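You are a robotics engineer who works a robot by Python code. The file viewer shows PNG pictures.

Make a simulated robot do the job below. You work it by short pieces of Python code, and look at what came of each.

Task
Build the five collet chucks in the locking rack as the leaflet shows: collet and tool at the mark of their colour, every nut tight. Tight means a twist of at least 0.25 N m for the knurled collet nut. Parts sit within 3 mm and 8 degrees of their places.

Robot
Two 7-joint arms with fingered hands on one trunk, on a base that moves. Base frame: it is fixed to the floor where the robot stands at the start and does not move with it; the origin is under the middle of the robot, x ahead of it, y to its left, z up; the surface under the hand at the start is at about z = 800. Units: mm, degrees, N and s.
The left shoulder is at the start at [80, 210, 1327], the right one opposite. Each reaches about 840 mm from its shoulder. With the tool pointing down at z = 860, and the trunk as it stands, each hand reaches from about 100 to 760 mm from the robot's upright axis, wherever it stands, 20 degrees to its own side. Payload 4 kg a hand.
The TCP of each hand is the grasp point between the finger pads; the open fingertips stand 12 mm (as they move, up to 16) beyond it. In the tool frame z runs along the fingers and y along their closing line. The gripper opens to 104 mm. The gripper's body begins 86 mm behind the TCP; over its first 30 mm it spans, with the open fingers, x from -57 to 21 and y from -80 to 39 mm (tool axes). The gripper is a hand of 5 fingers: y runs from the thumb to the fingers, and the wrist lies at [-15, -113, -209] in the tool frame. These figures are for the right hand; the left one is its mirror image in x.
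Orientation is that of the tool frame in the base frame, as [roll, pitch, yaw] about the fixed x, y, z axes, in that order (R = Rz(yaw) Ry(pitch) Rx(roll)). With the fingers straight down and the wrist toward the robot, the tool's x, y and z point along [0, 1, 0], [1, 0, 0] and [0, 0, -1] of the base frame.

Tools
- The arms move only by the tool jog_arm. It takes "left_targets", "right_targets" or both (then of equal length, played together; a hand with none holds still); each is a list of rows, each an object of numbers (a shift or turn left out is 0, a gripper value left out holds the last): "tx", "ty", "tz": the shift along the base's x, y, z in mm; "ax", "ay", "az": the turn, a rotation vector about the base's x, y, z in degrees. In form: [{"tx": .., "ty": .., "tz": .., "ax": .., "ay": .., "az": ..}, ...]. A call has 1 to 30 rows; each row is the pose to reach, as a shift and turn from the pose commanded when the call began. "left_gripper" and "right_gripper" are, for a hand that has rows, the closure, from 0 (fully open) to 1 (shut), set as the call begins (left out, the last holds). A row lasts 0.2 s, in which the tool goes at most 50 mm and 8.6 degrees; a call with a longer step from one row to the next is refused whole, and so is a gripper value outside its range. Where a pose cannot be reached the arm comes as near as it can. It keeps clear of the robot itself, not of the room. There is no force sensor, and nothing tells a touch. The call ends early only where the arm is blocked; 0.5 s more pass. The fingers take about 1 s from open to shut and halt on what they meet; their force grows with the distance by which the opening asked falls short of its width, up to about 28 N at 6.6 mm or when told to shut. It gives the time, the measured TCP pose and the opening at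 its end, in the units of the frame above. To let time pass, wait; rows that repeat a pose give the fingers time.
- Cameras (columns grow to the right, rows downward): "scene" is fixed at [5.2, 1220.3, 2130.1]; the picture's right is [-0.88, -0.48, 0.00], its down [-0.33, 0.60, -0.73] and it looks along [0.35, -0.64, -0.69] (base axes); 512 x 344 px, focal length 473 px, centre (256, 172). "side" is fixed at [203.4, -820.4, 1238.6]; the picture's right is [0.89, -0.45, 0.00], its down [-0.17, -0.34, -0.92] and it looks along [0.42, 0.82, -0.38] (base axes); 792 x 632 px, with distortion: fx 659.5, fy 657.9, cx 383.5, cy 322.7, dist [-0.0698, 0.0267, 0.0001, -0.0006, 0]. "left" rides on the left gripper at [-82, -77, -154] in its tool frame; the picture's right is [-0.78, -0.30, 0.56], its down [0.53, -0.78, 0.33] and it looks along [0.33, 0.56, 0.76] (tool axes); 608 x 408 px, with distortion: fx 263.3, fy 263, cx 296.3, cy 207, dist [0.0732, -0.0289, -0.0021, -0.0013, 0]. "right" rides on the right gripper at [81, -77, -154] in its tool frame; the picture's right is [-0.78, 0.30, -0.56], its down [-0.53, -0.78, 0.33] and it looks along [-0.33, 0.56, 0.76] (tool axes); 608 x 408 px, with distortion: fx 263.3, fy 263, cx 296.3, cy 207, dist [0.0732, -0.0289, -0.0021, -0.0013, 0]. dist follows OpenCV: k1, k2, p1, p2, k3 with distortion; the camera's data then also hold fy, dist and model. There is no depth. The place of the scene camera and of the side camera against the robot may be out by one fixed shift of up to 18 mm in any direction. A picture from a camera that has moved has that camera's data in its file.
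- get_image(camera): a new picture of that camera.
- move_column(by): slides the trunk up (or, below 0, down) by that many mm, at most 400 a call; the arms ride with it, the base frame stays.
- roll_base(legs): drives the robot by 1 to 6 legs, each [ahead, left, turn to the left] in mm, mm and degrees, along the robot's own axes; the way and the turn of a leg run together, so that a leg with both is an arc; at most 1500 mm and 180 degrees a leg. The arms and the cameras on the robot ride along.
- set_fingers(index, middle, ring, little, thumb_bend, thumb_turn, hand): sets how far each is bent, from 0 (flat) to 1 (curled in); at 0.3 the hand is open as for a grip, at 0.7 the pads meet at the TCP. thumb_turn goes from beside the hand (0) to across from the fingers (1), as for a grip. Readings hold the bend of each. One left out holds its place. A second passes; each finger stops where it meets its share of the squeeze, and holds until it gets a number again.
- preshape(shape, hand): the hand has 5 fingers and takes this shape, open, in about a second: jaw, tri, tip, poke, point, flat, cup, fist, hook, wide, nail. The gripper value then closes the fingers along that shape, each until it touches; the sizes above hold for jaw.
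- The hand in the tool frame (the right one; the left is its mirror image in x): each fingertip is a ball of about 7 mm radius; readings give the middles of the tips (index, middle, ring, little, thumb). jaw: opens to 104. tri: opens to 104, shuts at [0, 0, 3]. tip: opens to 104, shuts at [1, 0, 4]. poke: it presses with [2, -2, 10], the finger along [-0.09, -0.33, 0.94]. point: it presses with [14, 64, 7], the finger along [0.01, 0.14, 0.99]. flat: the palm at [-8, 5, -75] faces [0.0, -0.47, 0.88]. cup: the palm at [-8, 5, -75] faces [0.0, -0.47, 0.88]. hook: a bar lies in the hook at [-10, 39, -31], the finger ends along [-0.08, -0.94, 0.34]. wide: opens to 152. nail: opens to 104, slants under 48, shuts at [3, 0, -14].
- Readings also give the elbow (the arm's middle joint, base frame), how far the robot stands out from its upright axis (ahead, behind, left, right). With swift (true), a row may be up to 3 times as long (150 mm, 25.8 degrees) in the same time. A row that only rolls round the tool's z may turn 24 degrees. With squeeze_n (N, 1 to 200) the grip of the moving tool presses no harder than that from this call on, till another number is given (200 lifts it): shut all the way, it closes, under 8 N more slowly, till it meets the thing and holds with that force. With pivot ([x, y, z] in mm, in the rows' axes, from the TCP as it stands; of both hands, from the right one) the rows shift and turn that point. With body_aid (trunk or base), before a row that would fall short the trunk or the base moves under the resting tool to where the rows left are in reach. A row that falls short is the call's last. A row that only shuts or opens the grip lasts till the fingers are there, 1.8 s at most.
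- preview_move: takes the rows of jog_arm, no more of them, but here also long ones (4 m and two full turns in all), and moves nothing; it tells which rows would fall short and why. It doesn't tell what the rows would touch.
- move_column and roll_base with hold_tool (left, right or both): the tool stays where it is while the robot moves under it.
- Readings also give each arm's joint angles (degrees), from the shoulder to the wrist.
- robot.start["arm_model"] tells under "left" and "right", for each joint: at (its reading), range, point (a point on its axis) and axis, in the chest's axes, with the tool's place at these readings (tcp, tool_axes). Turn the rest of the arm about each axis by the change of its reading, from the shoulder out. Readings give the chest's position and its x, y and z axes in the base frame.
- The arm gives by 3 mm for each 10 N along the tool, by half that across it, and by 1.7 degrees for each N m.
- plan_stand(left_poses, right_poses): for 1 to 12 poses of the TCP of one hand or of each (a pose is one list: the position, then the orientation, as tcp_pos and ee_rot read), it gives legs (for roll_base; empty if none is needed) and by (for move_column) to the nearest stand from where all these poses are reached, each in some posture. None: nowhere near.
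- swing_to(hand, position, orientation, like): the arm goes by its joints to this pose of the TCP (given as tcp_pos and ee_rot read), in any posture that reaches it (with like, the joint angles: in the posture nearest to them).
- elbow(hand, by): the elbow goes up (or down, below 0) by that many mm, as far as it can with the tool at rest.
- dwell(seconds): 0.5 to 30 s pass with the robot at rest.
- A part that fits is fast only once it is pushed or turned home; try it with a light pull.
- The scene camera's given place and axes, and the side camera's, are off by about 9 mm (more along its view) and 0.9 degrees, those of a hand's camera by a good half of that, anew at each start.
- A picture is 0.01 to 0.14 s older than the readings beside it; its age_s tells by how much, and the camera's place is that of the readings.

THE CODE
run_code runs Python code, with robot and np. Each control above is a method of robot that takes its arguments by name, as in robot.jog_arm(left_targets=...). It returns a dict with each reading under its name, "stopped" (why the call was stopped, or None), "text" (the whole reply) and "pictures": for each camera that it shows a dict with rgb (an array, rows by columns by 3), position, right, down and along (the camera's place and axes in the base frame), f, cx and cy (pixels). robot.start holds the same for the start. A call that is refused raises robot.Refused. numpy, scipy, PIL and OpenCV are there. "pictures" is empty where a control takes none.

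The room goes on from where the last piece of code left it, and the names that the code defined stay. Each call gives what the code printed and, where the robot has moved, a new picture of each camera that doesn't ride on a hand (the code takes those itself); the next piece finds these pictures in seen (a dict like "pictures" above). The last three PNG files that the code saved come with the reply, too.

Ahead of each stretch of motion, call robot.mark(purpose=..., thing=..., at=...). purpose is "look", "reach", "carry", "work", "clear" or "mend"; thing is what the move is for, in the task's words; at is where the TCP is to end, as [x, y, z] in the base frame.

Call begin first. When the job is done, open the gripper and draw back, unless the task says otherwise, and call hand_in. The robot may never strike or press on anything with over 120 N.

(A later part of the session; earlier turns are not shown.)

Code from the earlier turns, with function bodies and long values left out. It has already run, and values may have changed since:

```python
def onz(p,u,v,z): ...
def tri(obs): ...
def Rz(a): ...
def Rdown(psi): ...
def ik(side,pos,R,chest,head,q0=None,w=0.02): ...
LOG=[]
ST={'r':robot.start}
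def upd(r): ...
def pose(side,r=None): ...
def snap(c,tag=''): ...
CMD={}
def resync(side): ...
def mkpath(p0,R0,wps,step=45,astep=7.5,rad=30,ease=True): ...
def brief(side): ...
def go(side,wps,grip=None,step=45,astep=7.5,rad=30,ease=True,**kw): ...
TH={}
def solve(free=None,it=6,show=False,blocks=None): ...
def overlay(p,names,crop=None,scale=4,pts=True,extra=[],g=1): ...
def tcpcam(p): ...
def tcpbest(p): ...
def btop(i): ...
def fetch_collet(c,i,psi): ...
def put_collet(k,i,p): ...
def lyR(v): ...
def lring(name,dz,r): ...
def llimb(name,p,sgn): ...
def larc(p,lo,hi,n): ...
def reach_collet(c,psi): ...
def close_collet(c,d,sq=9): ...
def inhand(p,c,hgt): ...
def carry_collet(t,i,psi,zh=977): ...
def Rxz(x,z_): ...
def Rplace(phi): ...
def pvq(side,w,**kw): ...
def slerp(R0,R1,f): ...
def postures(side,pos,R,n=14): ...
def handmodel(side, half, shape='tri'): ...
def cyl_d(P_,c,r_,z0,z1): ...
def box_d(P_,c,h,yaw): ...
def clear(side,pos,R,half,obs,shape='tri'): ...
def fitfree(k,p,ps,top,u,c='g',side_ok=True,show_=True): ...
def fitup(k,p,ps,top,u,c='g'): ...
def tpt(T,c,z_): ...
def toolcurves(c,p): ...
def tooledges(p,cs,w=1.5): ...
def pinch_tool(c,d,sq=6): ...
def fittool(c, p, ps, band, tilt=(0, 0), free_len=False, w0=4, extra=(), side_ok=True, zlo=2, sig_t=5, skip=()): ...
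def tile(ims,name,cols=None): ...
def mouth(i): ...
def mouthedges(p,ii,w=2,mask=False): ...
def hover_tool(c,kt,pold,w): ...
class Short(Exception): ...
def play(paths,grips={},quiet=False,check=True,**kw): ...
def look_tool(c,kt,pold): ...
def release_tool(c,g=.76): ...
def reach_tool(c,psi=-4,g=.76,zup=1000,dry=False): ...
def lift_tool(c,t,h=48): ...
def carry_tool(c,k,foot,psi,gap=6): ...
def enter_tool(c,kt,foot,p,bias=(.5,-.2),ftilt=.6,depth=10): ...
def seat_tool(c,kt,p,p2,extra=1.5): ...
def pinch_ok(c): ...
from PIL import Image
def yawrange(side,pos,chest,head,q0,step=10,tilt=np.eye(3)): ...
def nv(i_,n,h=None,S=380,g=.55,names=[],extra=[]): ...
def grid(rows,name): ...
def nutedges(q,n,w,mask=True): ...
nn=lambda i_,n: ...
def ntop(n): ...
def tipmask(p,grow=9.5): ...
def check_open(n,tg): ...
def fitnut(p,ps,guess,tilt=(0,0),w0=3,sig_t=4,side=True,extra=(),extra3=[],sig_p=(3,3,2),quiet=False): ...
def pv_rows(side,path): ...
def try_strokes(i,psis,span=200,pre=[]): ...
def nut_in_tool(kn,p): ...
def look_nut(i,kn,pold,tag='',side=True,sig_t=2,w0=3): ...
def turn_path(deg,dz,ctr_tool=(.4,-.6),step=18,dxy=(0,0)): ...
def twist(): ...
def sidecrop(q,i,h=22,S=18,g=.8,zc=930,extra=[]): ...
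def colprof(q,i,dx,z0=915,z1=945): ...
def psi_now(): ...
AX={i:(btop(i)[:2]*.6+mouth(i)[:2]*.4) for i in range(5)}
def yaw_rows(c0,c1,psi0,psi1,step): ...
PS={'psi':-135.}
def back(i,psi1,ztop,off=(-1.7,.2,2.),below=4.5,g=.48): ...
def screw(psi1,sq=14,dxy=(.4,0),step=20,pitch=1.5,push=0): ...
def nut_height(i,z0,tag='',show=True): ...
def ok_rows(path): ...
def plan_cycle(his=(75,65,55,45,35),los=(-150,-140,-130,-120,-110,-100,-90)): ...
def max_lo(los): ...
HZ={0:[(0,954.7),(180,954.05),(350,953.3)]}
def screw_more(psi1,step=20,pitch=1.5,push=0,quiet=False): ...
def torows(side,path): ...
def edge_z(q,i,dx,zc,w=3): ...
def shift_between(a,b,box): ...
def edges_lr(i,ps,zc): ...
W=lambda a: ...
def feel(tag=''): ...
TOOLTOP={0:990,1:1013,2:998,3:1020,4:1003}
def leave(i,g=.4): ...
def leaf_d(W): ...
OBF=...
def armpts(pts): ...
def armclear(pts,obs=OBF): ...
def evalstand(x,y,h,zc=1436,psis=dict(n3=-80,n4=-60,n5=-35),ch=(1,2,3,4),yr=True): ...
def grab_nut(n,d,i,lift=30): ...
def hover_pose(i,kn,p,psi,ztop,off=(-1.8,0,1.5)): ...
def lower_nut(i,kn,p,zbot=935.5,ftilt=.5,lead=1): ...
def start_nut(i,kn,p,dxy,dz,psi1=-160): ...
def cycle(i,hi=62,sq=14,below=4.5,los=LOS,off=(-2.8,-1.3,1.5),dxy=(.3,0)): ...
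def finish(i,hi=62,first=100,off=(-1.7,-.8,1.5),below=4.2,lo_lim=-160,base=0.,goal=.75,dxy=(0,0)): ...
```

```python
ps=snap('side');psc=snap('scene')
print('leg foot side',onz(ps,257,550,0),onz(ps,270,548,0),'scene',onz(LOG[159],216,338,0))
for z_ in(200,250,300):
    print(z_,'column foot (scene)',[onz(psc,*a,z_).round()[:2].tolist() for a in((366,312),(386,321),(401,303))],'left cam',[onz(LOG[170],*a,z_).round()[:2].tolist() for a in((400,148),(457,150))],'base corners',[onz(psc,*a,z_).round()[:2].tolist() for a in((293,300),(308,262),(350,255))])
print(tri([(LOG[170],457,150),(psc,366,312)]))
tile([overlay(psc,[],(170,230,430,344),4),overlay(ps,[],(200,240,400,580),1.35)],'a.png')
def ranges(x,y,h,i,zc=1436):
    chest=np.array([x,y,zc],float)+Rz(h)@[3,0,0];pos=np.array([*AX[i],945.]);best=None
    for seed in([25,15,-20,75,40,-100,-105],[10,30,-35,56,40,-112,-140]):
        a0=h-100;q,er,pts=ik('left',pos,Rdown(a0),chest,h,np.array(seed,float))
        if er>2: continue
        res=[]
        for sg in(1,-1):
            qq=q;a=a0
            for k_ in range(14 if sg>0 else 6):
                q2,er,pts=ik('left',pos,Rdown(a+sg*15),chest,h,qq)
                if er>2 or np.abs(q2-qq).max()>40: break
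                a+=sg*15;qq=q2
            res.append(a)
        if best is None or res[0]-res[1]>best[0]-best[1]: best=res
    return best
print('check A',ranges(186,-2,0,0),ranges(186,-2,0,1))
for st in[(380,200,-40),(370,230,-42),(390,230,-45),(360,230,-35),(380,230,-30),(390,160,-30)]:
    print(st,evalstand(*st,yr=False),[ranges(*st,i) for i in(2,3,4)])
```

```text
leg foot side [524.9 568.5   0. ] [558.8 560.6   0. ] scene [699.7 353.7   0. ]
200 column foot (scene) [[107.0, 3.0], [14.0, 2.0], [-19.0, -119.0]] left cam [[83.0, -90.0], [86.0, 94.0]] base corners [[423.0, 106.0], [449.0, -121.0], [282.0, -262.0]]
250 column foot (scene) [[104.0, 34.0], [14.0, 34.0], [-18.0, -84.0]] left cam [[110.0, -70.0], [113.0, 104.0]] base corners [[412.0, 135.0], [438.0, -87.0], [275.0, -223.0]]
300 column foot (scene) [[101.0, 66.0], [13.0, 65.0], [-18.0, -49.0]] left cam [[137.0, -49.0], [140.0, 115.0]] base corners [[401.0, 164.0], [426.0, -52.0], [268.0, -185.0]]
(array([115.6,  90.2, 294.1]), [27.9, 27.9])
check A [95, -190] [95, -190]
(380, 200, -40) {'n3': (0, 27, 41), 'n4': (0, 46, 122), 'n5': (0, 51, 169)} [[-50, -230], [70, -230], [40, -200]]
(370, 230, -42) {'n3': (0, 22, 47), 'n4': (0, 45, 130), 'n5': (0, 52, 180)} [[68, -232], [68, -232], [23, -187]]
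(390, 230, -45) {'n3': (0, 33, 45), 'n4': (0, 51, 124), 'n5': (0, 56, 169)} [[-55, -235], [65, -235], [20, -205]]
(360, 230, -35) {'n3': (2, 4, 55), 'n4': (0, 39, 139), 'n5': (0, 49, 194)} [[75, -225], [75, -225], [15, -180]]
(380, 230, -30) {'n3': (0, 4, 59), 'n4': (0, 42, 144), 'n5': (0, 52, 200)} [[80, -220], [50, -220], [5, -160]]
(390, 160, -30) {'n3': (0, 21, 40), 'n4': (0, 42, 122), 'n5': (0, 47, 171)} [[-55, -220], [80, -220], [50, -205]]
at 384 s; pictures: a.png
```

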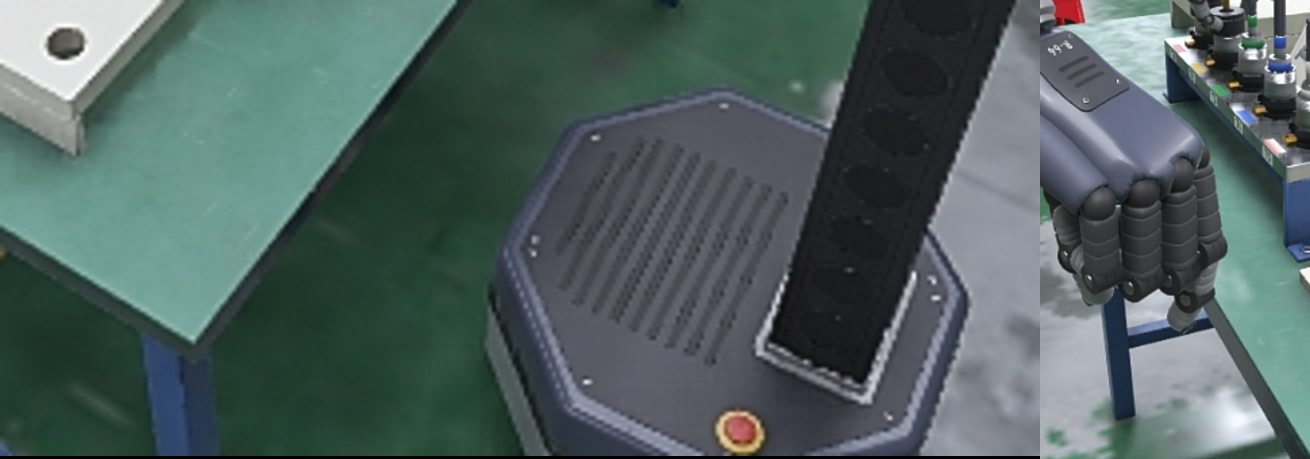

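```python
leave(1)
e,R=CMD['left']
up=mkpath(e,R,[([e[0],e[1],1046],None)],step=35,ease=False)
tgt=np.array([440,450,1010.]);n=10;w_=np.ones(n);w_[0]=.6;w_[-1]=.5;f_=np.cumsum(w_)/w_.sum()
s0=up[-1][0]
sw=[(s0+(tgt-s0)*x+[0,0,36*x*(1-x)],Rdown(PS['psi']+(5-PS['psi'])*x)) for x in f_]
print(pv_rows('left',up+sw))
robot.mark(purpose='reach',thing='collet nut',at=[952.,384.,820.])
try:
    r=play({'left':up+sw})
except robot.Refused as ex: print('refused',ex)
```

```text
every row is in reach
refused row 4 steps farther than a row can; nothing moved
at 386 s; pictures: scene, side
```

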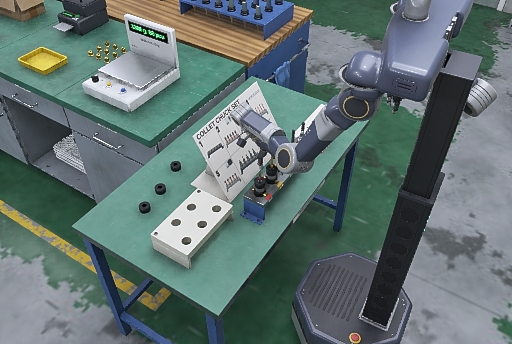

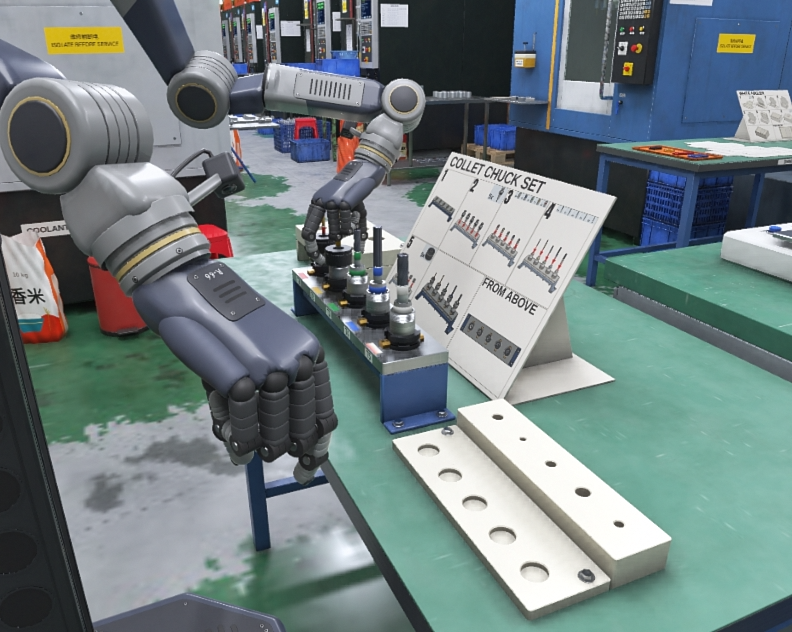

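```python
e,R=CMD['left'];ps0=PS['psi']
w=[([e[0],e[1],1046],Rdown(ps0+34)),([510,270,1045],Rdown(ps0+95)),([445,450,1010],Rdown(-15))]
print(pvq('left',w,astep=8.3))
r=go('left',w,astep=8.3,rad=12);PS['psi']=-15.
th=np.radians(-42.3);V=np.array([[np.sin(th)/th,-(1-np.cos(th))/th],[(1-np.cos(th))/th,np.sin(th)/th]])
leg=np.linalg.solve(V,Rz(-.3)[:2,:2]@(np.array([372,222])-[185.8,-1.7]));print(leg,r['stands out'],r['right_elbow'])
```

```text
every row is in reach
left t 391.6 pos [ 442.1  448.6 1010.5] rot [-179.9, 0.0, 75.1] err [-2.9 -1.4  0.5] [0.  0.1 0.1] open 62.1 elbow [261.2, 215.5, 1137.5] q [89.0, 4.4, -13.9, 98.2, 38.6, -99.9, -82.2]
[ 96.6 281.7] [328.0, 270.0, 542.0, 500.0] [7.5, -170.5, 1289.6]
at 392 s; pictures: scene, side
```

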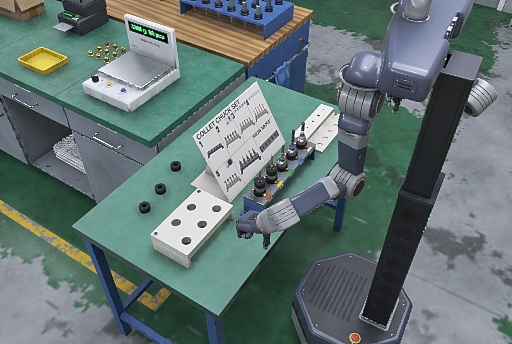

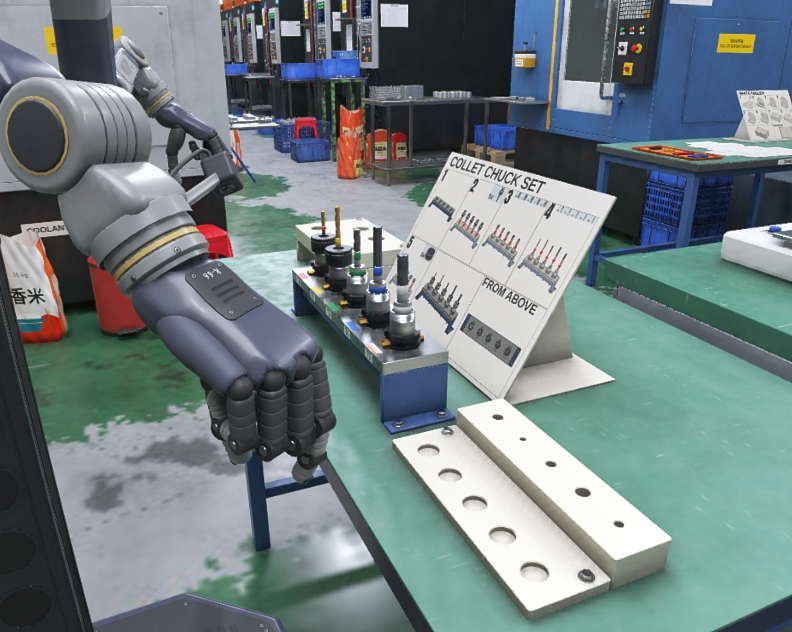

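```python
b0=ST['r']['robot x, y, heading'];off0={s:(pose(s)[0]-CMD[s][0]) for s in CMD}
r=upd(robot.roll_base(legs=[[float(leg[0]),float(leg[1]),-42.3]]));print(r['text'])
b1=r['robot x, y, heading'];dR=Rz(b1[2]-b0[2])
for s in CMD: CMD[s]=(np.r_[b1[:2],0]+dR@(CMD[s][0]-np.r_[b0[:2],0]),dR@CMD[s][1])
brief('left');brief('right')
p=snap('left','stand B');ps=snap('side')
Image.fromarray(overlay(p,[n+s for n in('n3','n4','n5') for s in('top','hole')],None,2.5,g=.8)).save('a.png')
```

```text
t: 394.4
left_tcp_pos: [867.8, 382.4, 1010.7]
left_ee_rot: [-179.9, 0.2, 32.5]
left_opening: 62.1
left_shape: tri
left_bend: [0.46, 0.46, 0.95, 0.96, 0.46, 1.0]
left_fingertips: [[-8.7, 38.7, 3.7], [9.3, 38.0, 4.4], [24.9, -6.8, -54.7], [36.6, -8.9, -61.7], [0.2, -39.2, 2.5]]
left_joint angles: [88.9, 4.5, -13.9, 98.1, 38.7, -99.9, -82.2]
left_elbow: [574.5, 331.8, 1137.6]
right_tcp_pos: [156.6, -177.3, 977.1]
right_ee_rot: [179.8, 0.1, -4.1]
right_opening: 34.9
right_shape: tip
right_bend: [0.56, 0.93, 0.95, 0.96, 0.56, 1.0]
right_fingertips: [[0.2, 23.7, 3.7], [-9.2, -3.3, -46.6], [-24.5, -6.5, -54.2], [-37.5, -8.0, -62.1], [0.3, -24.6, 3.1]]
right_joint angles: [5.9, -57.6, 39.6, 112.7, 28.4, -30.0, 11.4]
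right_elbow: [129.3, 220.6, 1286.4]
trunk travel left (down, up): [-812.0, 28.0]
robot x, y, heading: [377.6, 221.9, -42.2]
stands out: [329.0, 270.0, 544.0, 499.0]
chest position: [375.5, 224.8, 1436.6]
chest axes: [[0.7382, -0.6746, -0.0005], [0.6746, 0.7382, -0.0011], [0.0011, 0.0005, 1.0]]
left t 394.4 pos [ 867.8  382.4 1010.7] rot [-179.9, 0.2, 32.5] err [-6.1  2.6  0.7] [-0.   0.2 -0. ] open 62.1 elbow [574.5, 331.8, 1137.6] q [88.9, 4.5, -13.9, 98.1, 38.7, -99.9, -82.2]
right t 394.4 pos [ 156.6 -177.3  977.1] rot [179.8, 0.1, -4.1] err [-5.7  4.8  2.1] [-0.2  0.1  0.4] open 34.9 elbow [129.3, 220.6, 1286.4] q [5.9, -57.6, 39.6, 112.7, 28.4, -30.0, 11.4]
at 394 s; pictures: scene, side, a.png
```

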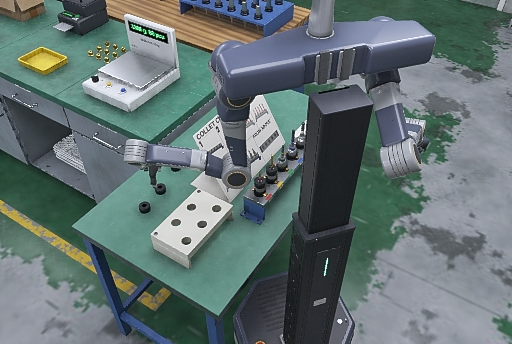

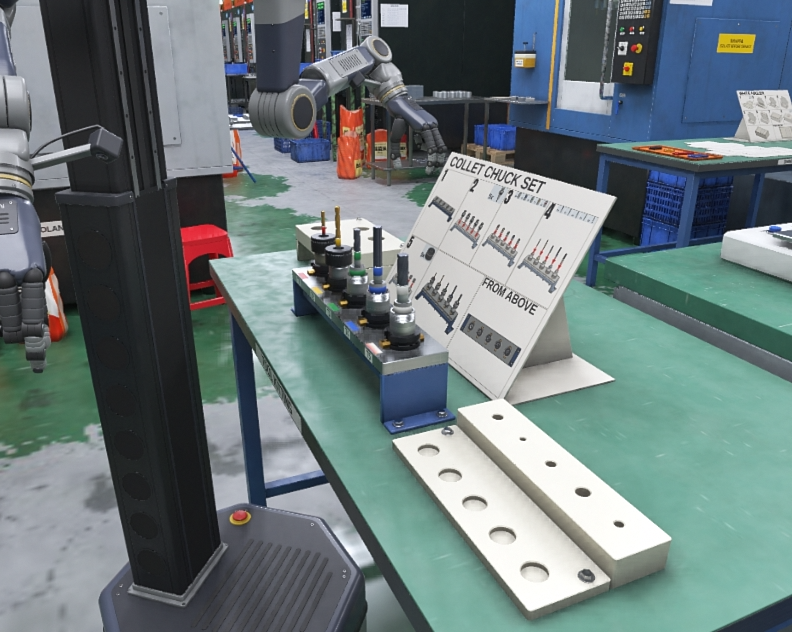

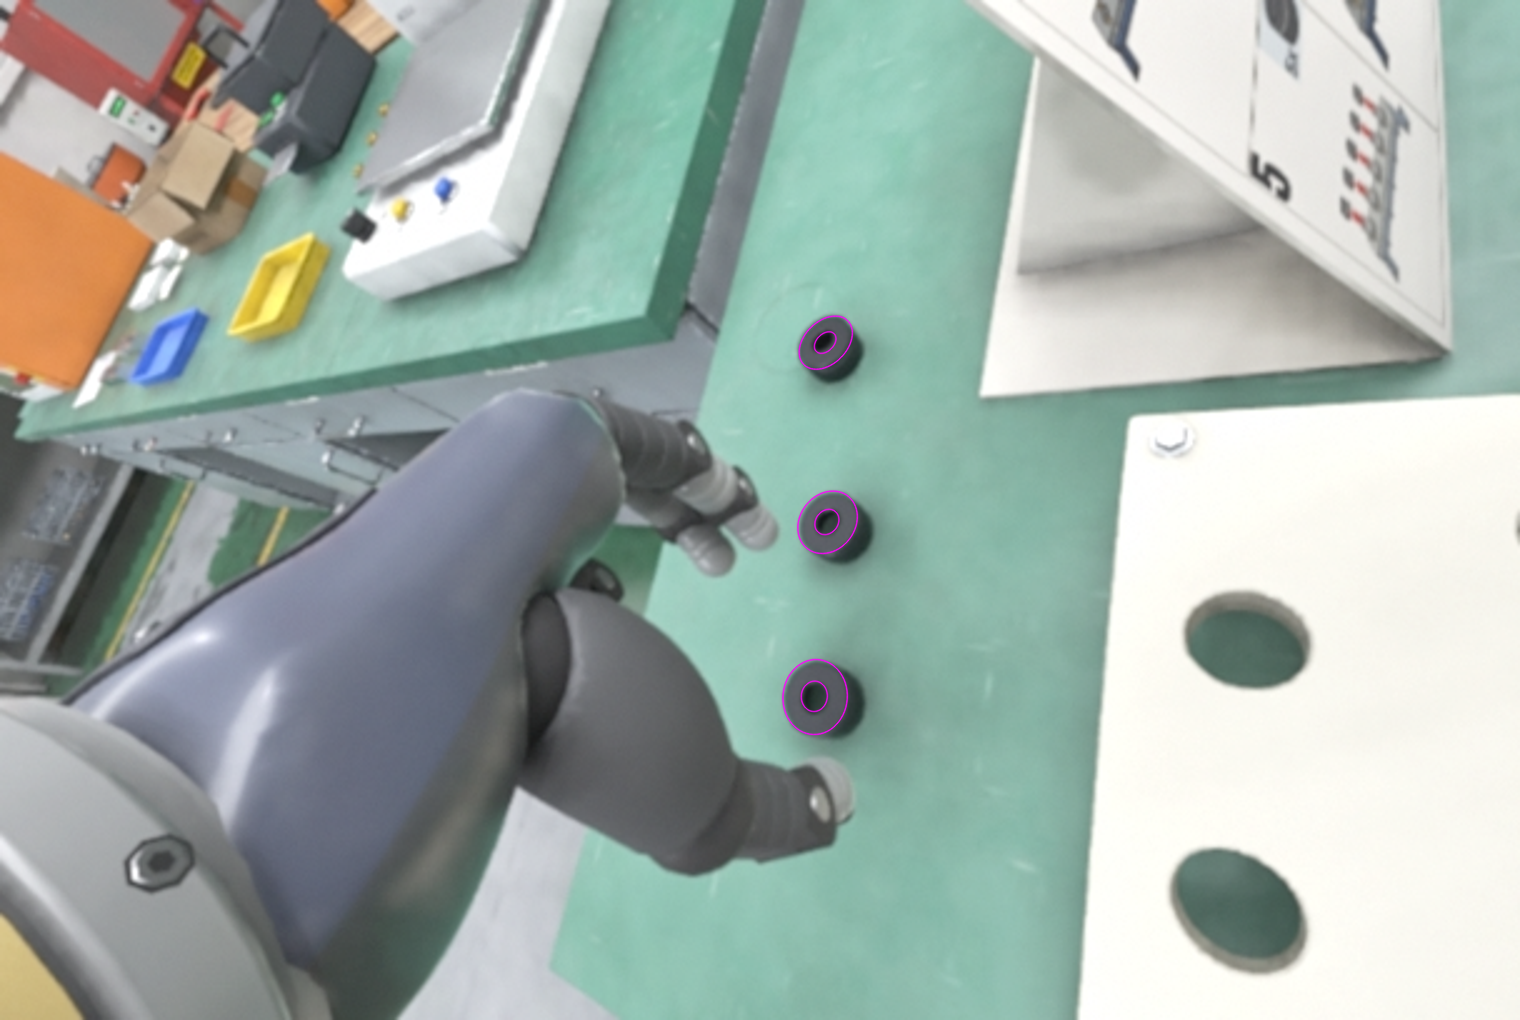

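```python
for w_ in(2,1.5):
    for n in('n3','n4','n5'): nutedges(p,n,w_,mask=False)
    solve(free=['pp%d'%p['id'],'Nn3','Nn4','Nn5'])
print(TH['pp%d'%p['id']],{n:TH['N'+n] for n in('n3','n4','n5')},tcpcam(p)[0])
CMD['left']=(tcpbest(p)-[-2.5,.8,1.],CMD['left'][1]);resync('right')
def reach_nut(n,psi,via,off=(-2,.8,1.3),astep=8.3):
    tg=ntop(n)-[0,0,3.3];R1=Rdown(psi);t=tg-np.array(off)
    robot.mark(purpose='reach',thing='collet nut',at=[float(x) for x in tg])
    w=via+[([t[0],t[1],t[2]+70],R1),([t[0],t[1],t[2]+30],R1)]
    pa=mkpath(*CMD['left'],w,rad=22,astep=astep);pa+=mkpath(*pa[-1],[(t,R1)],step=12,ease=False)
    r=play({'left':pa});print(r['left_fingertips']);PS['psi']=float(psi)
    return check_open(n,tg)
p,d=reach_nut('n5',-40,[])
```

```text
[ 1.  -0.8 -0.7  0.1 -0.  -0.1] {'n3': array([984.6, 144.2]), 'n4': array([960.7, 278.4]), 'n5': array([952.5, 384.2])} [ 868.3  381.9 1009.7]
left t 396.6 pos [951.  385.7 820.8] rot [-179.7, -0.1, 50.1] err [-3.5  2.3  2.3] [0.3 0.2 0.1] open 62.1 elbow [614.1, 361.6, 1142.3] q [78.1, 13.9, -14.7, 51.3, 45.0, -53.9, -84.5]
[[-7.8, 38.2, 3.8], [9.3, 38.0, 4.4], [24.9, -6.8, -54.7], [36.6, -8.9, -61.7], [0.2, -39.2, 2.5]]
[9, 13, 13] [9, 12, 14] [9, 12, 14] pp [ 1.1 -0.2 -0.5 -0.  -0.  -0. ] cam [952.5 384.8 820.4] to go [ 0.4 -0.9 -0.7] in tool [-0.4  0.9  0.7]
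at 397 s; pictures: scene, side, a.png
```

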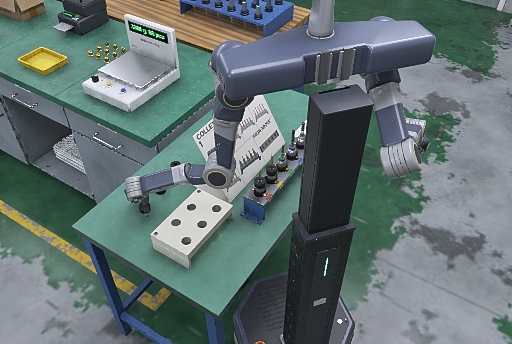

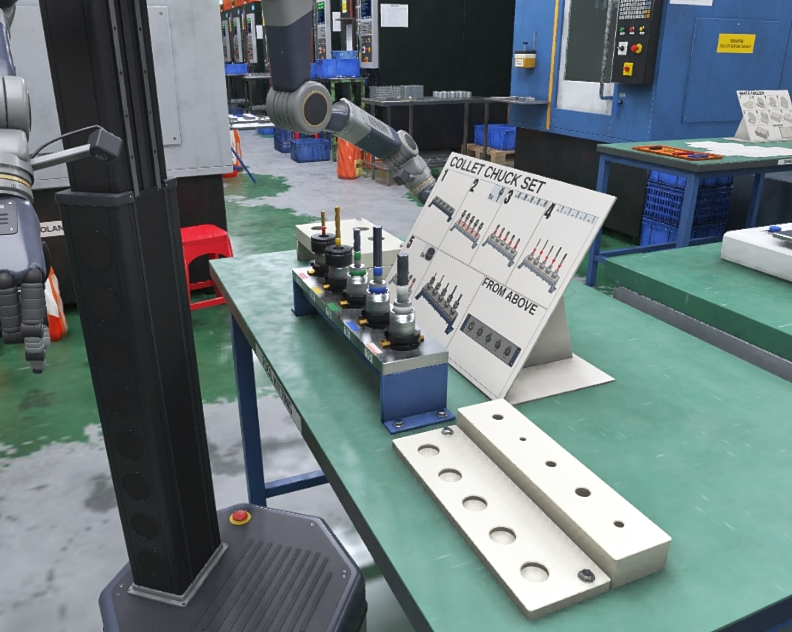

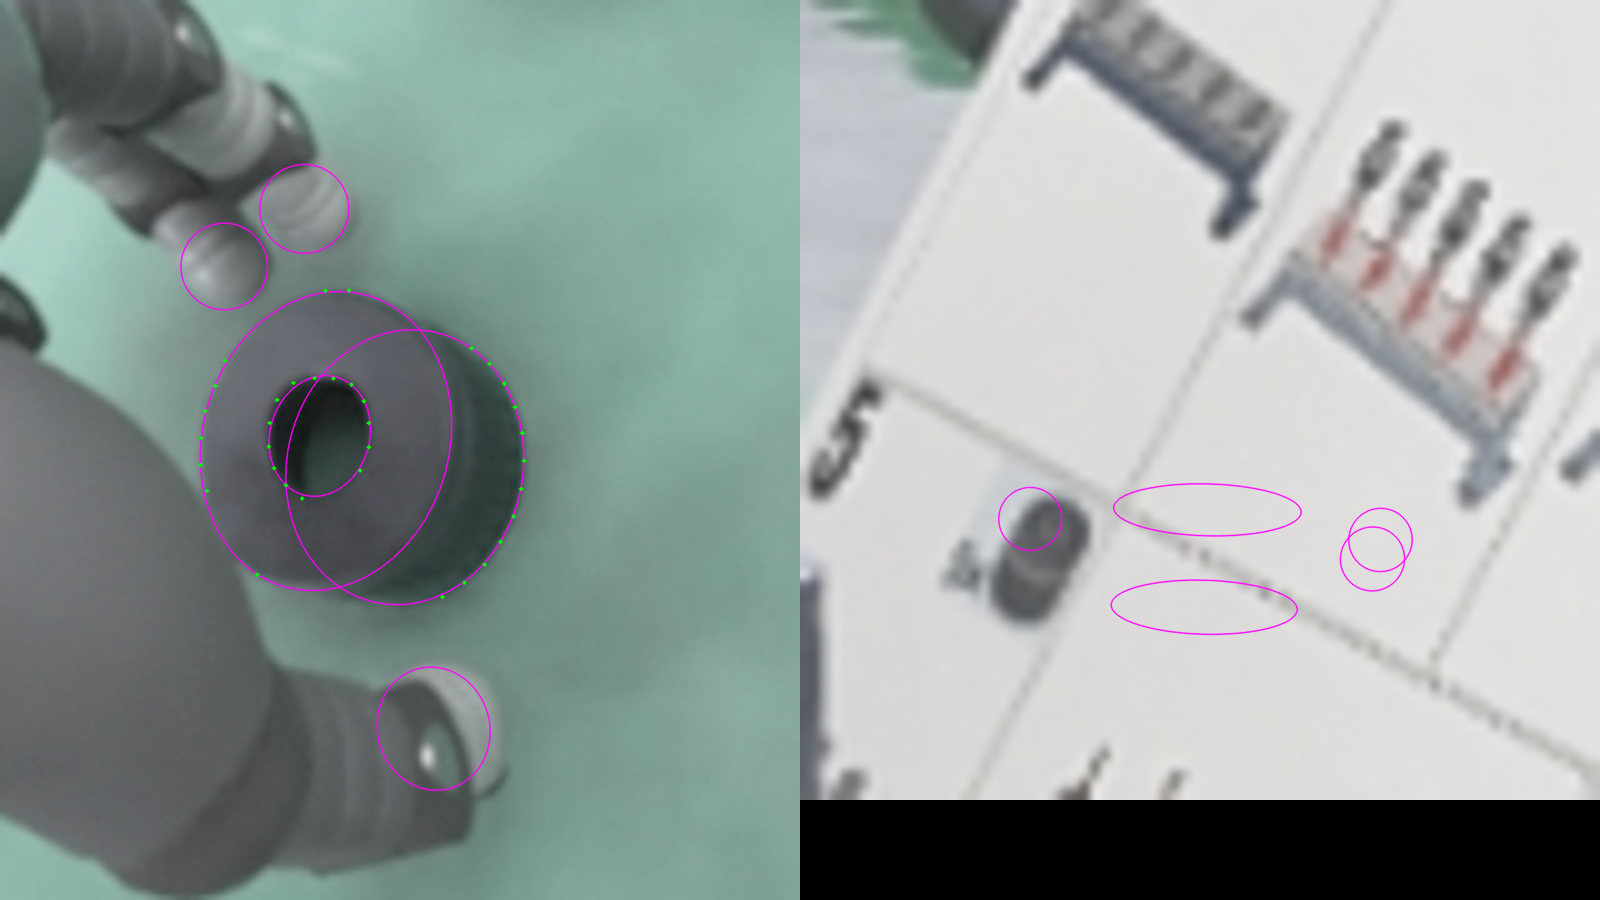

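```python
kn,p=grab_nut('n5',d,2)
def toolobs():
    o={'t%d'%i:(lambda W,i=i:cyl_d(W,AX[i],7,900,TOOLTOP[i])) for i in range(5)};return o
def simpath(path,held=True,skip=()):
    ch=np.array(ST['r']['chest position']);h=ST['r']['robot x, y, heading'][2];q=np.array(ST['r']['left_joint angles']);res={};qs=[]
    obs={**OBF,**{a:b for a,b in toolobs().items() if a not in skip}}
    for P_,R_ in path:
        q,er,pts=ik('left',P_,R_,ch,h,q);qs.append(np.r_[q,er])
        H=handmodel('left',30 if held else 39);W=np.c_[H[:,:3]@R_.T+P_,H[:,3]];A=armpts(pts)
        if held: W=np.r_[W,[[*(P_+[12*np.cos(a),12*np.sin(a),-9]),12] for a in np.arange(8)*np.pi/4]]
        for n,f in obs.items():
            for tag,X in(('h',W),('a',A)):
                res[tag+'_'+n]=min(res.get(tag+'_'+n,999),round(float((f(X[:,:3])-X[:,3]).min())))
    qs=np.array(qs);return {a:b for a,b in res.items() if b<90},'err %.1f'%qs[:,7].max(),'q4 %d..%d'%(qs[:,3].min(),qs[:,3].max()),'q6 %d'%qs[:,5].min(),'end',qs[-1,:7].round().tolist()
def carry_w(i,t,R1,psi,psi0):
    e,R=CMD['left'];zt=TOOLTOP[i]+38
    return [([e[0],e[1],e[2]+45],None),([e[0]-30,max(e[1],300),935],None),([770,320,950],Rdown(psi0+(psi-psi0)*.3)),([675,190,975],Rdown(psi0+(psi-psi0)*.6)),([t[0]+70,t[1]+35,zt-5],Rdown(psi0+(psi-psi0)*.9)),([t[0],t[1],zt],R1),([t[0],t[1],t[2]+12],R1)]
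for psi in(20,0,-20,-50):
    t,R1=hover_pose(2,kn,p,psi,TOOLTOP[2]+15,off=(-2,1,1.5))
    w=carry_w(2,t,R1,psi,-40)+[(t,R1)];pa=mkpath(*CMD['left'],w,rad=25,astep=8.3)
    print(psi,len(pa),pv_rows('left',pa),simpath(pa,skip=('t2',)))
    low=np.r_[t[:2],945]
    for span in(220,180):
        print('    ',span,pv_rows('left',pa[::2]+[pa[-1],(low,R1)]+[(low,Rdown(psi-a)) for a in range(20,span+1,20)]+[(low,Rdown(psi-a)) for a in range(span-40,-1,-40)]+[(low,R1)]))
```

```text
[[-8.2, 22.5, 3.9], [8.9, 23.1, 4.2], [-0.3, -26.8, 3.3]] 34.5
nut top [949.3 385.9 824.2  -0.1  -0. ] sd [0.4 0.2 0.5 0.8 0.8] | in tool [-0.5 -2.4 -2.9] axis [ 0.2 -0.5] tcp [951.4 384.8 821.3] offs [-3.2  1.6  2.7]
20 17 left hand would fall short: row 10, 11, 12, 13, 14, 15, 16, 17 (row 10: the arm would meet the robot's body; short by 6.0 mm and 1.0 degrees; another posture of the arm reaches the last pose; with bod ({'h_leaf': 30, 'h_prop': 47, 'h_stand': 42, 'h_t0': 37, 'h_t1': 27, 'h_t3': 47}, 'err 0.1', 'q4 56..118', 'q6 -73', 'end', [65.0, -62.0, -72.0, 84.0, -101.0, -72.0, 96.0])
     220 left hand would fall short: row 6, 7, 8, 9, 10, 11, 12, 13, 14, 15, 16, 17, 18, 19, 20, 21, 22, 23, 24, 25, 26, 27, 28 (row 6: the arm would meet the robot's body; short by 48.0 mm and 5.0 degrees; an
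     180 left hand would fall short: row 6, 7, 8, 9, 10, 11, 12, 13, 14, 15, 16, 17, 18, 19, 20, 21, 22, 23, 24, 25 (row 6: the arm would meet the robot's body; short by 48.0 mm and 5.0 degrees; another postur
0 17 left hand would fall short: row 11, 12, 13, 14, 15, 16, 17 (row 11: the arm would meet the robot's body; short by 36.0 mm and 3.0 degrees; another posture of the arm reaches the last pose; with body_a ({'h_leaf': 28, 'h_prop': 44, 'h_stand': 42, 'h_t0': 40, 'h_t1': 28, 'h_t3': 47}, 'err 0.1', 'q4 56..119', 'q6 -73', 'end', [58.0, -62.0, -68.0, 92.0, -98.0, -59.0, 79.0])
     220 left hand would fall short: row 6, 7, 8, 9, 10, 11, 12, 13, 14, 15, 16, 17, 18, 19, 20, 21, 22, 23, 24, 25, 26, 27, 28 (row 6: the arm would meet the robot's body; short by 34.0 mm and 3.0 degrees; an
     180 left hand would fall short: row 6, 7, 8, 9, 10, 11, 12, 13, 14, 15, 16, 17, 18, 19, 20, 21, 22, 23, 24, 25 (row 6: the arm would meet the robot's body; short by 34.0 mm and 3.0 degrees; another postur
-20 17 left hand would fall short: row 11, 12, 13, 14, 15, 16, 17 (row 11: the arm would meet the robot's body; short by 18.0 mm and 1.0 degrees; another posture of the arm reaches the last pose; with body_a ({'h_leaf': 25, 'h_prop': 45, 'h_stand': 42, 'h_t0': 39, 'h_t1': 33, 'h_t3': 46}, 'err 0.1', 'q4 56..120', 'q6 -74', 'end', [52.0, -62.0, -62.0, 99.0, -87.0, -45.0, 55.0])
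     220 left hand would fall short: row 6, 7, 8, 9, 10, 11, 12, 13, 14, 15, 16, 17, 18, 19, 20, 21, 22, 23, 24, 25, 26, 27, 28 (row 6: the arm would meet the robot's body; short by 18.0 mm and 1.0 degrees; an
     180 left hand would fall short: row 6, 7, 8, 9, 10, 11, 12, 13, 14, 15, 16, 17, 18, 19, 20, 21, 22, 23, 24, 25 (row 6: the arm would meet the robot's body; short by 18.0 mm and 1.0 degrees; another postur
-50 17 left hand would fall short: row 12, 13, 14, 15, 16, 17 (row 12: the arm would meet the robot's body; short by 16.0 mm and 0.0 degrees; another posture of the arm reaches the last pose; with body_aid t ({'h_leaf': 26, 'h_prop': 45, 'h_stand': 42, 'h_t0': 44, 'h_t1': 31, 'h_t3': 30}, 'err 0.0', 'q4 56..122', 'q6 -77', 'end', [50.0, -62.0, -54.0, 109.0, -46.0, -34.0, -6.0])
     220 left hand would fall short: row 7, 8, 9, 10, 11, 12, 13, 14, 21, 22, 23, 27, 28 (row 7: the arm would meet the robot's body; short by 59.0 mm and 1.0 degrees; another posture of the arm reaches the la
     180 left hand would fall short: row 7, 8, 9, 10, 11, 12, 13, 14, 24, 25 (row 7: the arm would meet the robot's body; short by 59.0 mm and 1.0 degrees; another posture of the arm reaches the last pose; wit
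at 398 s; pictures: scene, side, a.png
```

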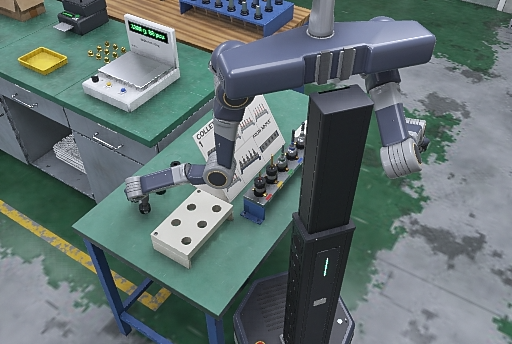

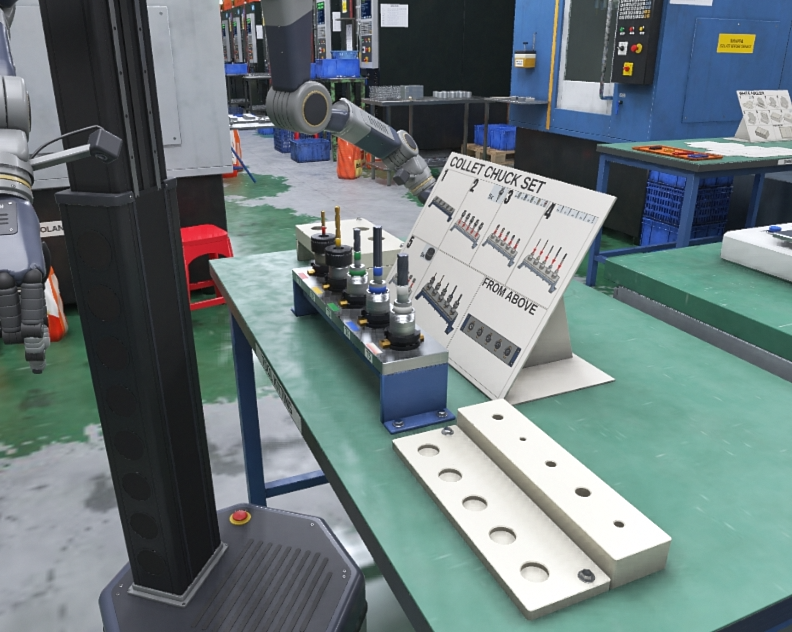

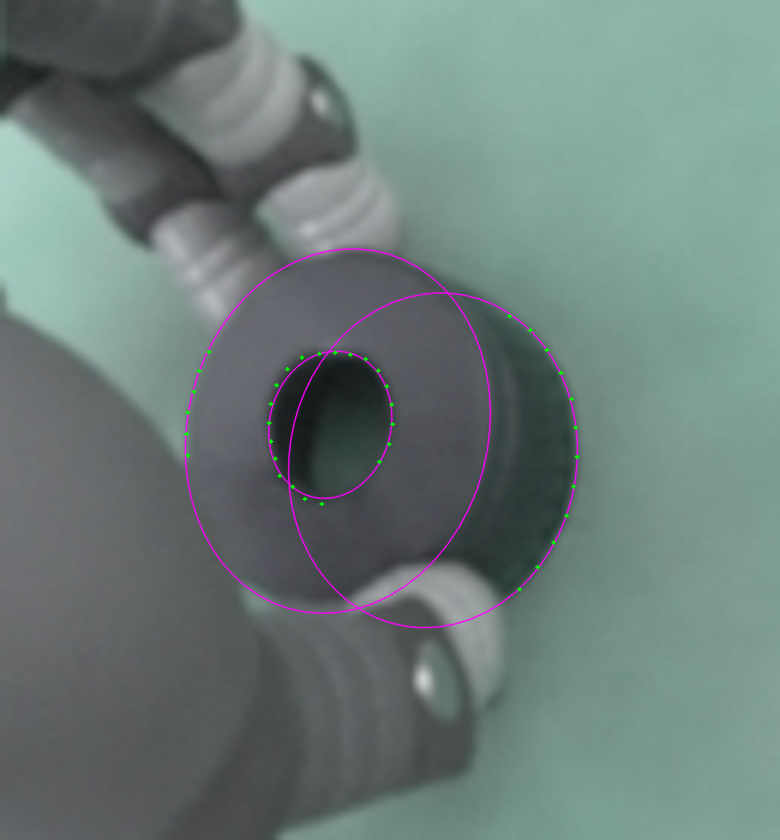

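```python
import itertools
def carry_w2(i,t,psi,pm,psi0=-40,mid=(690,200,985)):
    e,R=CMD['left'];zt=TOOLTOP[i]+38
    return [([e[0],e[1],e[2]+45],None),([e[0]-30,max(e[1],330),940],Rdown(psi0+(pm-psi0)*.25)),([790,320,965],Rdown(psi0+(pm-psi0)*.65)),(list(mid),Rdown(pm)),([t[0]+70,t[1]+35,zt-3],Rdown(pm+(psi-pm)*.5)),([t[0],t[1],zt],Rdown(psi)),([t[0],t[1],t[2]+12],Rdown(psi))]
def rows_of(w):
    out=[];R=CMD['left'][1]
    for a,b in w:
        R=R if b is None else b;out.append((np.array(a,float),R))
    return out
for pm,psi in itertools.product((-90,-120,-150),(-30,-60,-100,-140)):
    t,R1=hover_pose(2,kn,p,psi,TOOLTOP[2]+15,off=(-2,1,1.5))
    w=carry_w2(2,t,psi,pm)+[(t,R1)];pa=mkpath(*CMD['left'],w,rad=25,astep=8.3);low=np.r_[t[:2],945]
    a=pv_rows('left',pa[:30])[:110]
    st=lambda A:[(low,Rdown(x)) for x in A]
    b=pv_rows('left',rows_of(w)+st([psi]+[x for x in(-60,-100,-140,-170,-200) if x<psi]+[-160,-120,-80,-40,-10,20,-20,-60,-100,-150,-200]))[:130]
    print(pm,psi,len(pa),a,'\n      ',b)
```

```text
-90 -30 19 every row is in reach 
       left hand would fall short: row 6 (row 6: the arm would meet the robot's body; short by 10.0 mm and 4.0 degrees; another posture o
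-90 -60 17 every row is in reach 
       every row is in reach
-90 -100 17 every row is in reach 
       every row is in reach
-90 -140 18 every row is in reach 
       every row is in reach
-120 -30 24 every row is in reach 
       every row is in reach
-120 -60 20 every row is in reach 
       every row is in reach
-120 -100 18 every row is in reach 
       every row is in reach
-120 -140 18 every row is in reach 
       every row is in reach
-150 -30 31 left hand would fall short: row 12, 13, 14, 15, 25, 27, 28, 29, 30 (row 12: joint 6, 7 at its end (1 is at the 
       left hand would fall short: row 4, 6, 7, 8, 9, 10, 11, 12, 13, 14, 15, 16, 17, 18, 19, 20, 21, 22, 23, 24, 25 (row 4: joint 6, 7 a
-150 -60 27 left hand would fall short: row 12, 13, 14, 15, 23, 25, 26, 27 (row 12: joint 6, 7 at its end (1 is at the sho 
       left hand would fall short: row 4, 6, 7, 8, 9, 17, 18, 19, 20, 21 (row 4: joint 6, 7 at its end (1 is at the shoulder); short by 1
-150 -100 23 left hand would fall short: row 12, 13, 14, 15 (row 12: joint 6, 7 at its end (1 is at the shoulder); short by 
       left hand would fall short: row 4, 16, 17, 18, 19, 20 (row 4: joint 6, 7 at its end (1 is at the shoulder); short by 126.0 mm and 
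-150 -140 22 left hand would fall short: row 12, 13, 14, 15 (row 12: joint 6, 7 at its end (1 is at the shoulder); short by 
       left hand would fall short: row 4, 15, 16, 17, 18, 19 (row 4: joint 6, 7 at its end (1 is at the shoulder); short by 126.0 mm and
at 398 s; pictures: scene, side
```

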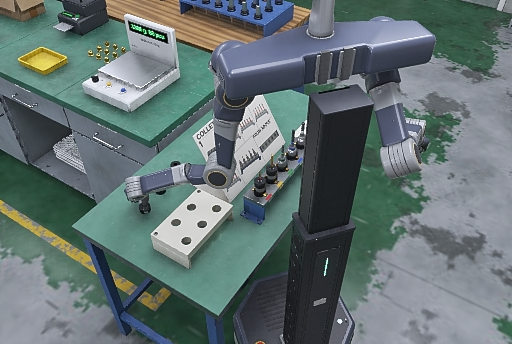

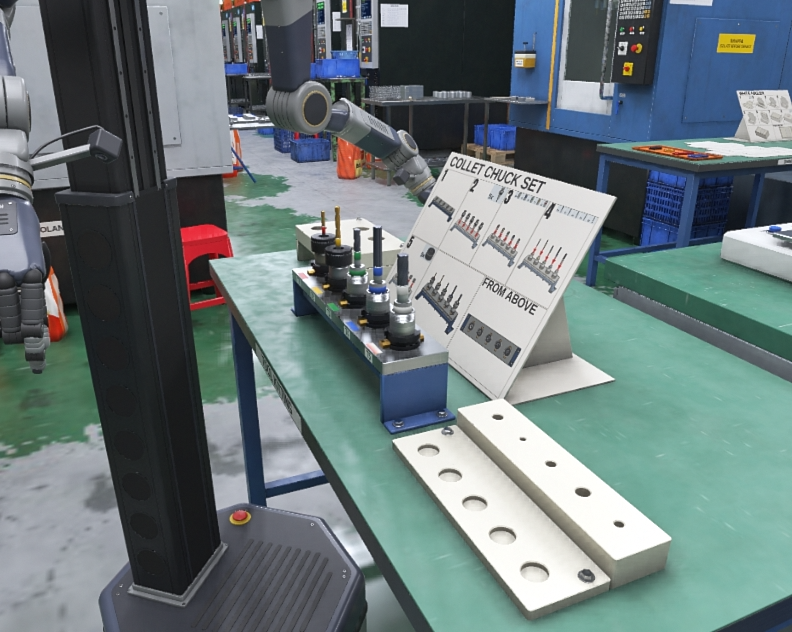

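```python
t,R1=hover_pose(2,kn,p,-40,TOOLTOP[2]+15,off=(-2,1,1.5))
w=carry_w2(2,t,-40,-108,mid=(680,200,990))
pa=mkpath(*CMD['left'],w,rad=25,astep=8.3);pa+=mkpath(*pa[-1],[(t,R1)],step=8,ease=False)
sp=simpath(pa,skip=('t2',));print(len(pa),pv_rows('left',pa),sp)
if min(sp[0].values())>=22:
    r=play({'left':pa});print(r['left_fingertips']);PS['psi']=-40.
    kn,p,ps=look_nut(2,kn,p,'n5 over green')
```

```text
22 every row is in reach ({'h_leaf': 37, 'h_prop': 64, 'h_stand': 56, 'h_t0': 60, 'h_t1': 30, 'h_t3': 37}, 'err 0.0', 'q4 56..121', 'q6 -106', 'end', [50.0, -62.0, -57.0, 106.0, -63.0, -34.0, 18.0])
left t 405.5 pos [ 570.5   13.3 1011.3] rot [-179.8, 0.2, 50.0] err [-3.   1.2  2.7] [-0.   0.3 -0. ] open 30.7 elbow [404.0, 384.5, 1197.0] q [28.8, -35.0, -66.6, 107.4, -54.5, -61.8, 40.4]
[[-8.2, 20.9, 3.9], [8.8, 21.7, 4.1], [25.4, -5.5, -66.0], [37.5, -5.8, -70.6], [-0.6, -25.0, 3.1]]
reg 230 [0, 20, 20, 20, 30, 0, 8] [0.75, 0.67, 0.59, 0.04, -0.03, -0.04] [0.28, 0.3, 0.27, 0.05, 0.06, 0.03]
nut top [ 570.3   15.9 1012.4   -0.8    1.3] sd [0.2 0.2 0.3 0.8 0.6] | in tool [ 1.5 -2.2 -1.5] axis [1.3 0.4] tcp [ 571.1   13.3 1011. ] offs [-2.7  1.2  2.5]
bottom [569.8  15.6 989.4] - nose top [ 0.   1.3 57.8]
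at 405 s; pictures: scene, side, a.png
```

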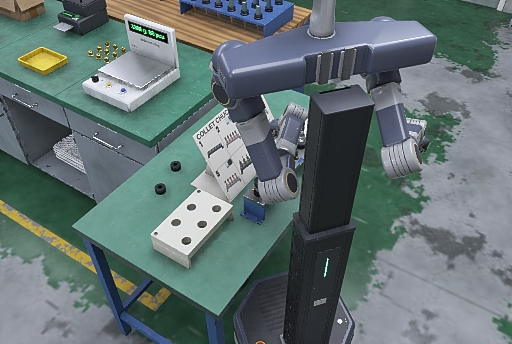

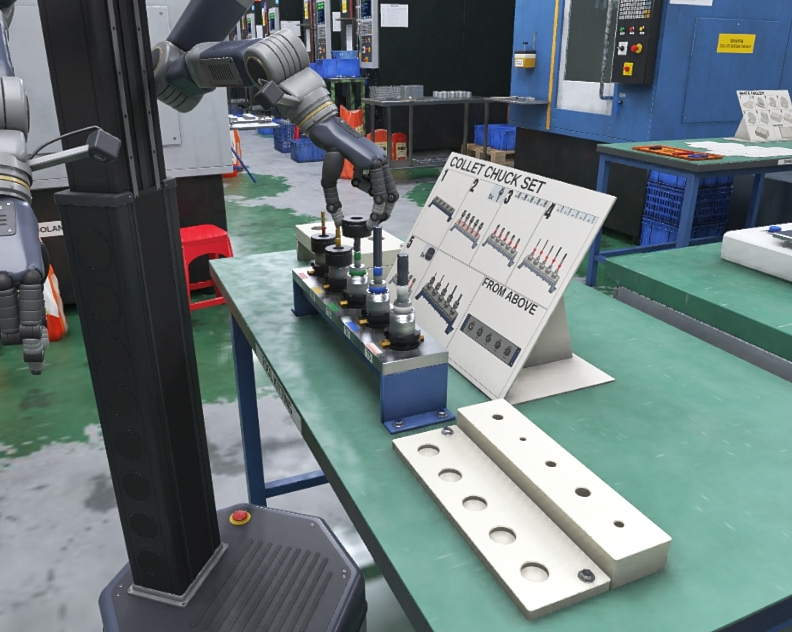

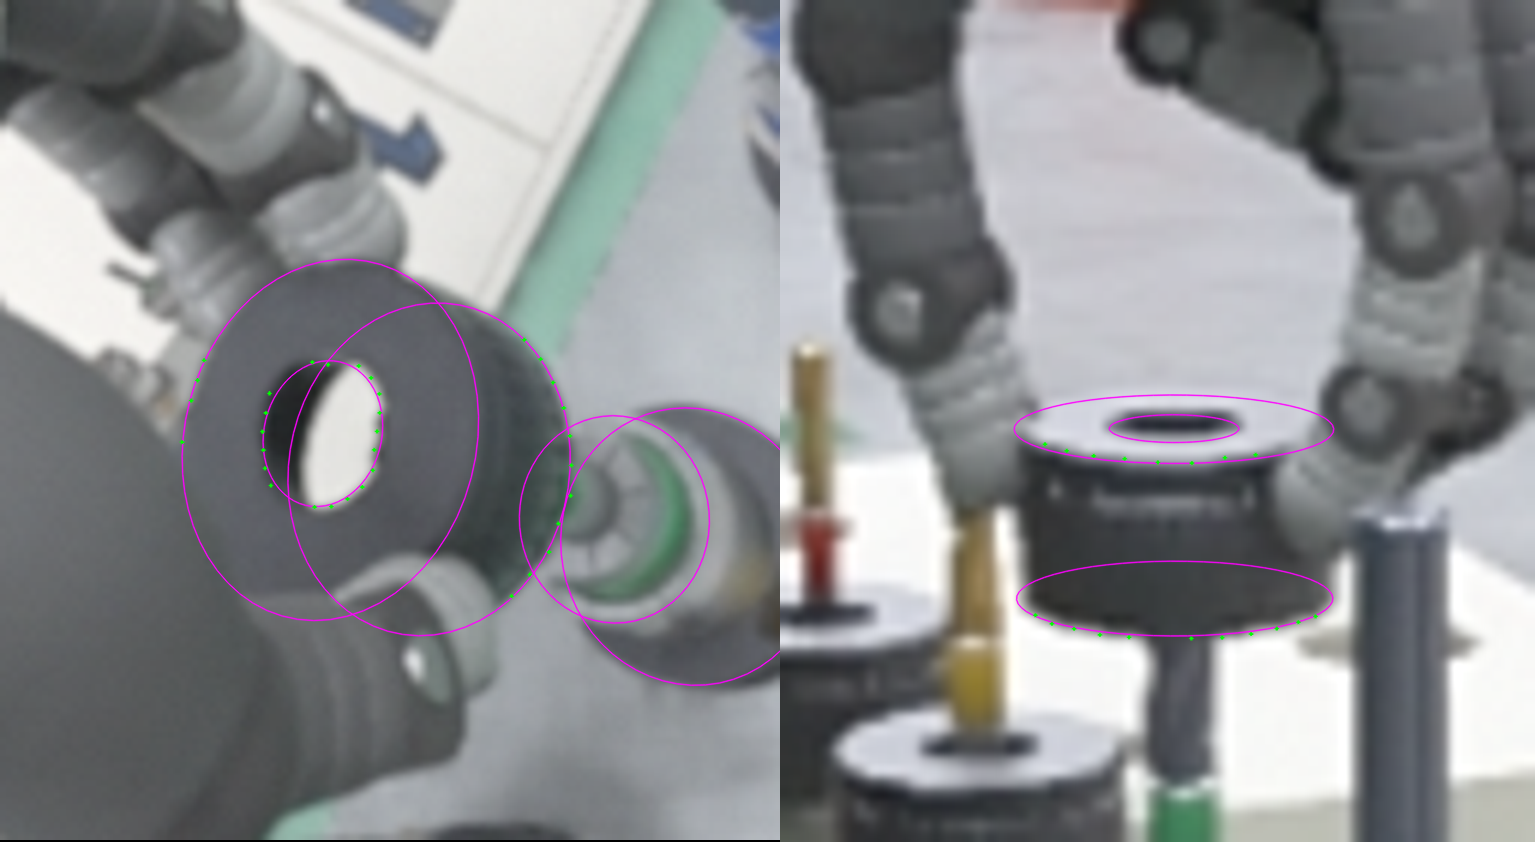

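```python
kn,p,ps=lower_nut(2,kn,p,ftilt=.7)
```

```text
left t 407.1 pos [568.4  12.1 956. ] rot [179.7, -0.9, 50.0] err [-4.3  1.5  1.3] [-0.   0.1 -0. ] open 30.7 elbow [414.9, 386.2, 1188.8] q [27.4, -32.7, -62.5, 97.5, -56.5, -54.7, 48.0]
[[-8.2, 20.9, 3.9], [8.8, 21.7, 4.1], [25.4, -5.5, -66.0], [37.5, -5.8, -70.6], [-0.6, -25.0, 3.1]]
reg 232 [0, 13, 20, 20, 29, 0, 7] [0.35, -0.72, -0.04, 0.01, -0.01, -0.06] [0.24, 0.25, 0.25, 0.05, 0.06, 0.03]
nut top [568.9  14.8 957.1  -0.    0.8] sd [0.3 0.2 0.3 0.9 0.8] | in tool [ 1.6 -2.3 -1.2] axis [1.3 0.8] tcp [569.6  12.1 955.8] offs [-3.5  1.6  1.2]
bottom [568.5  14.8 934.1] - nose top [-1.2  0.4  2.5]
at 407 s; pictures: scene, side, a.png
```

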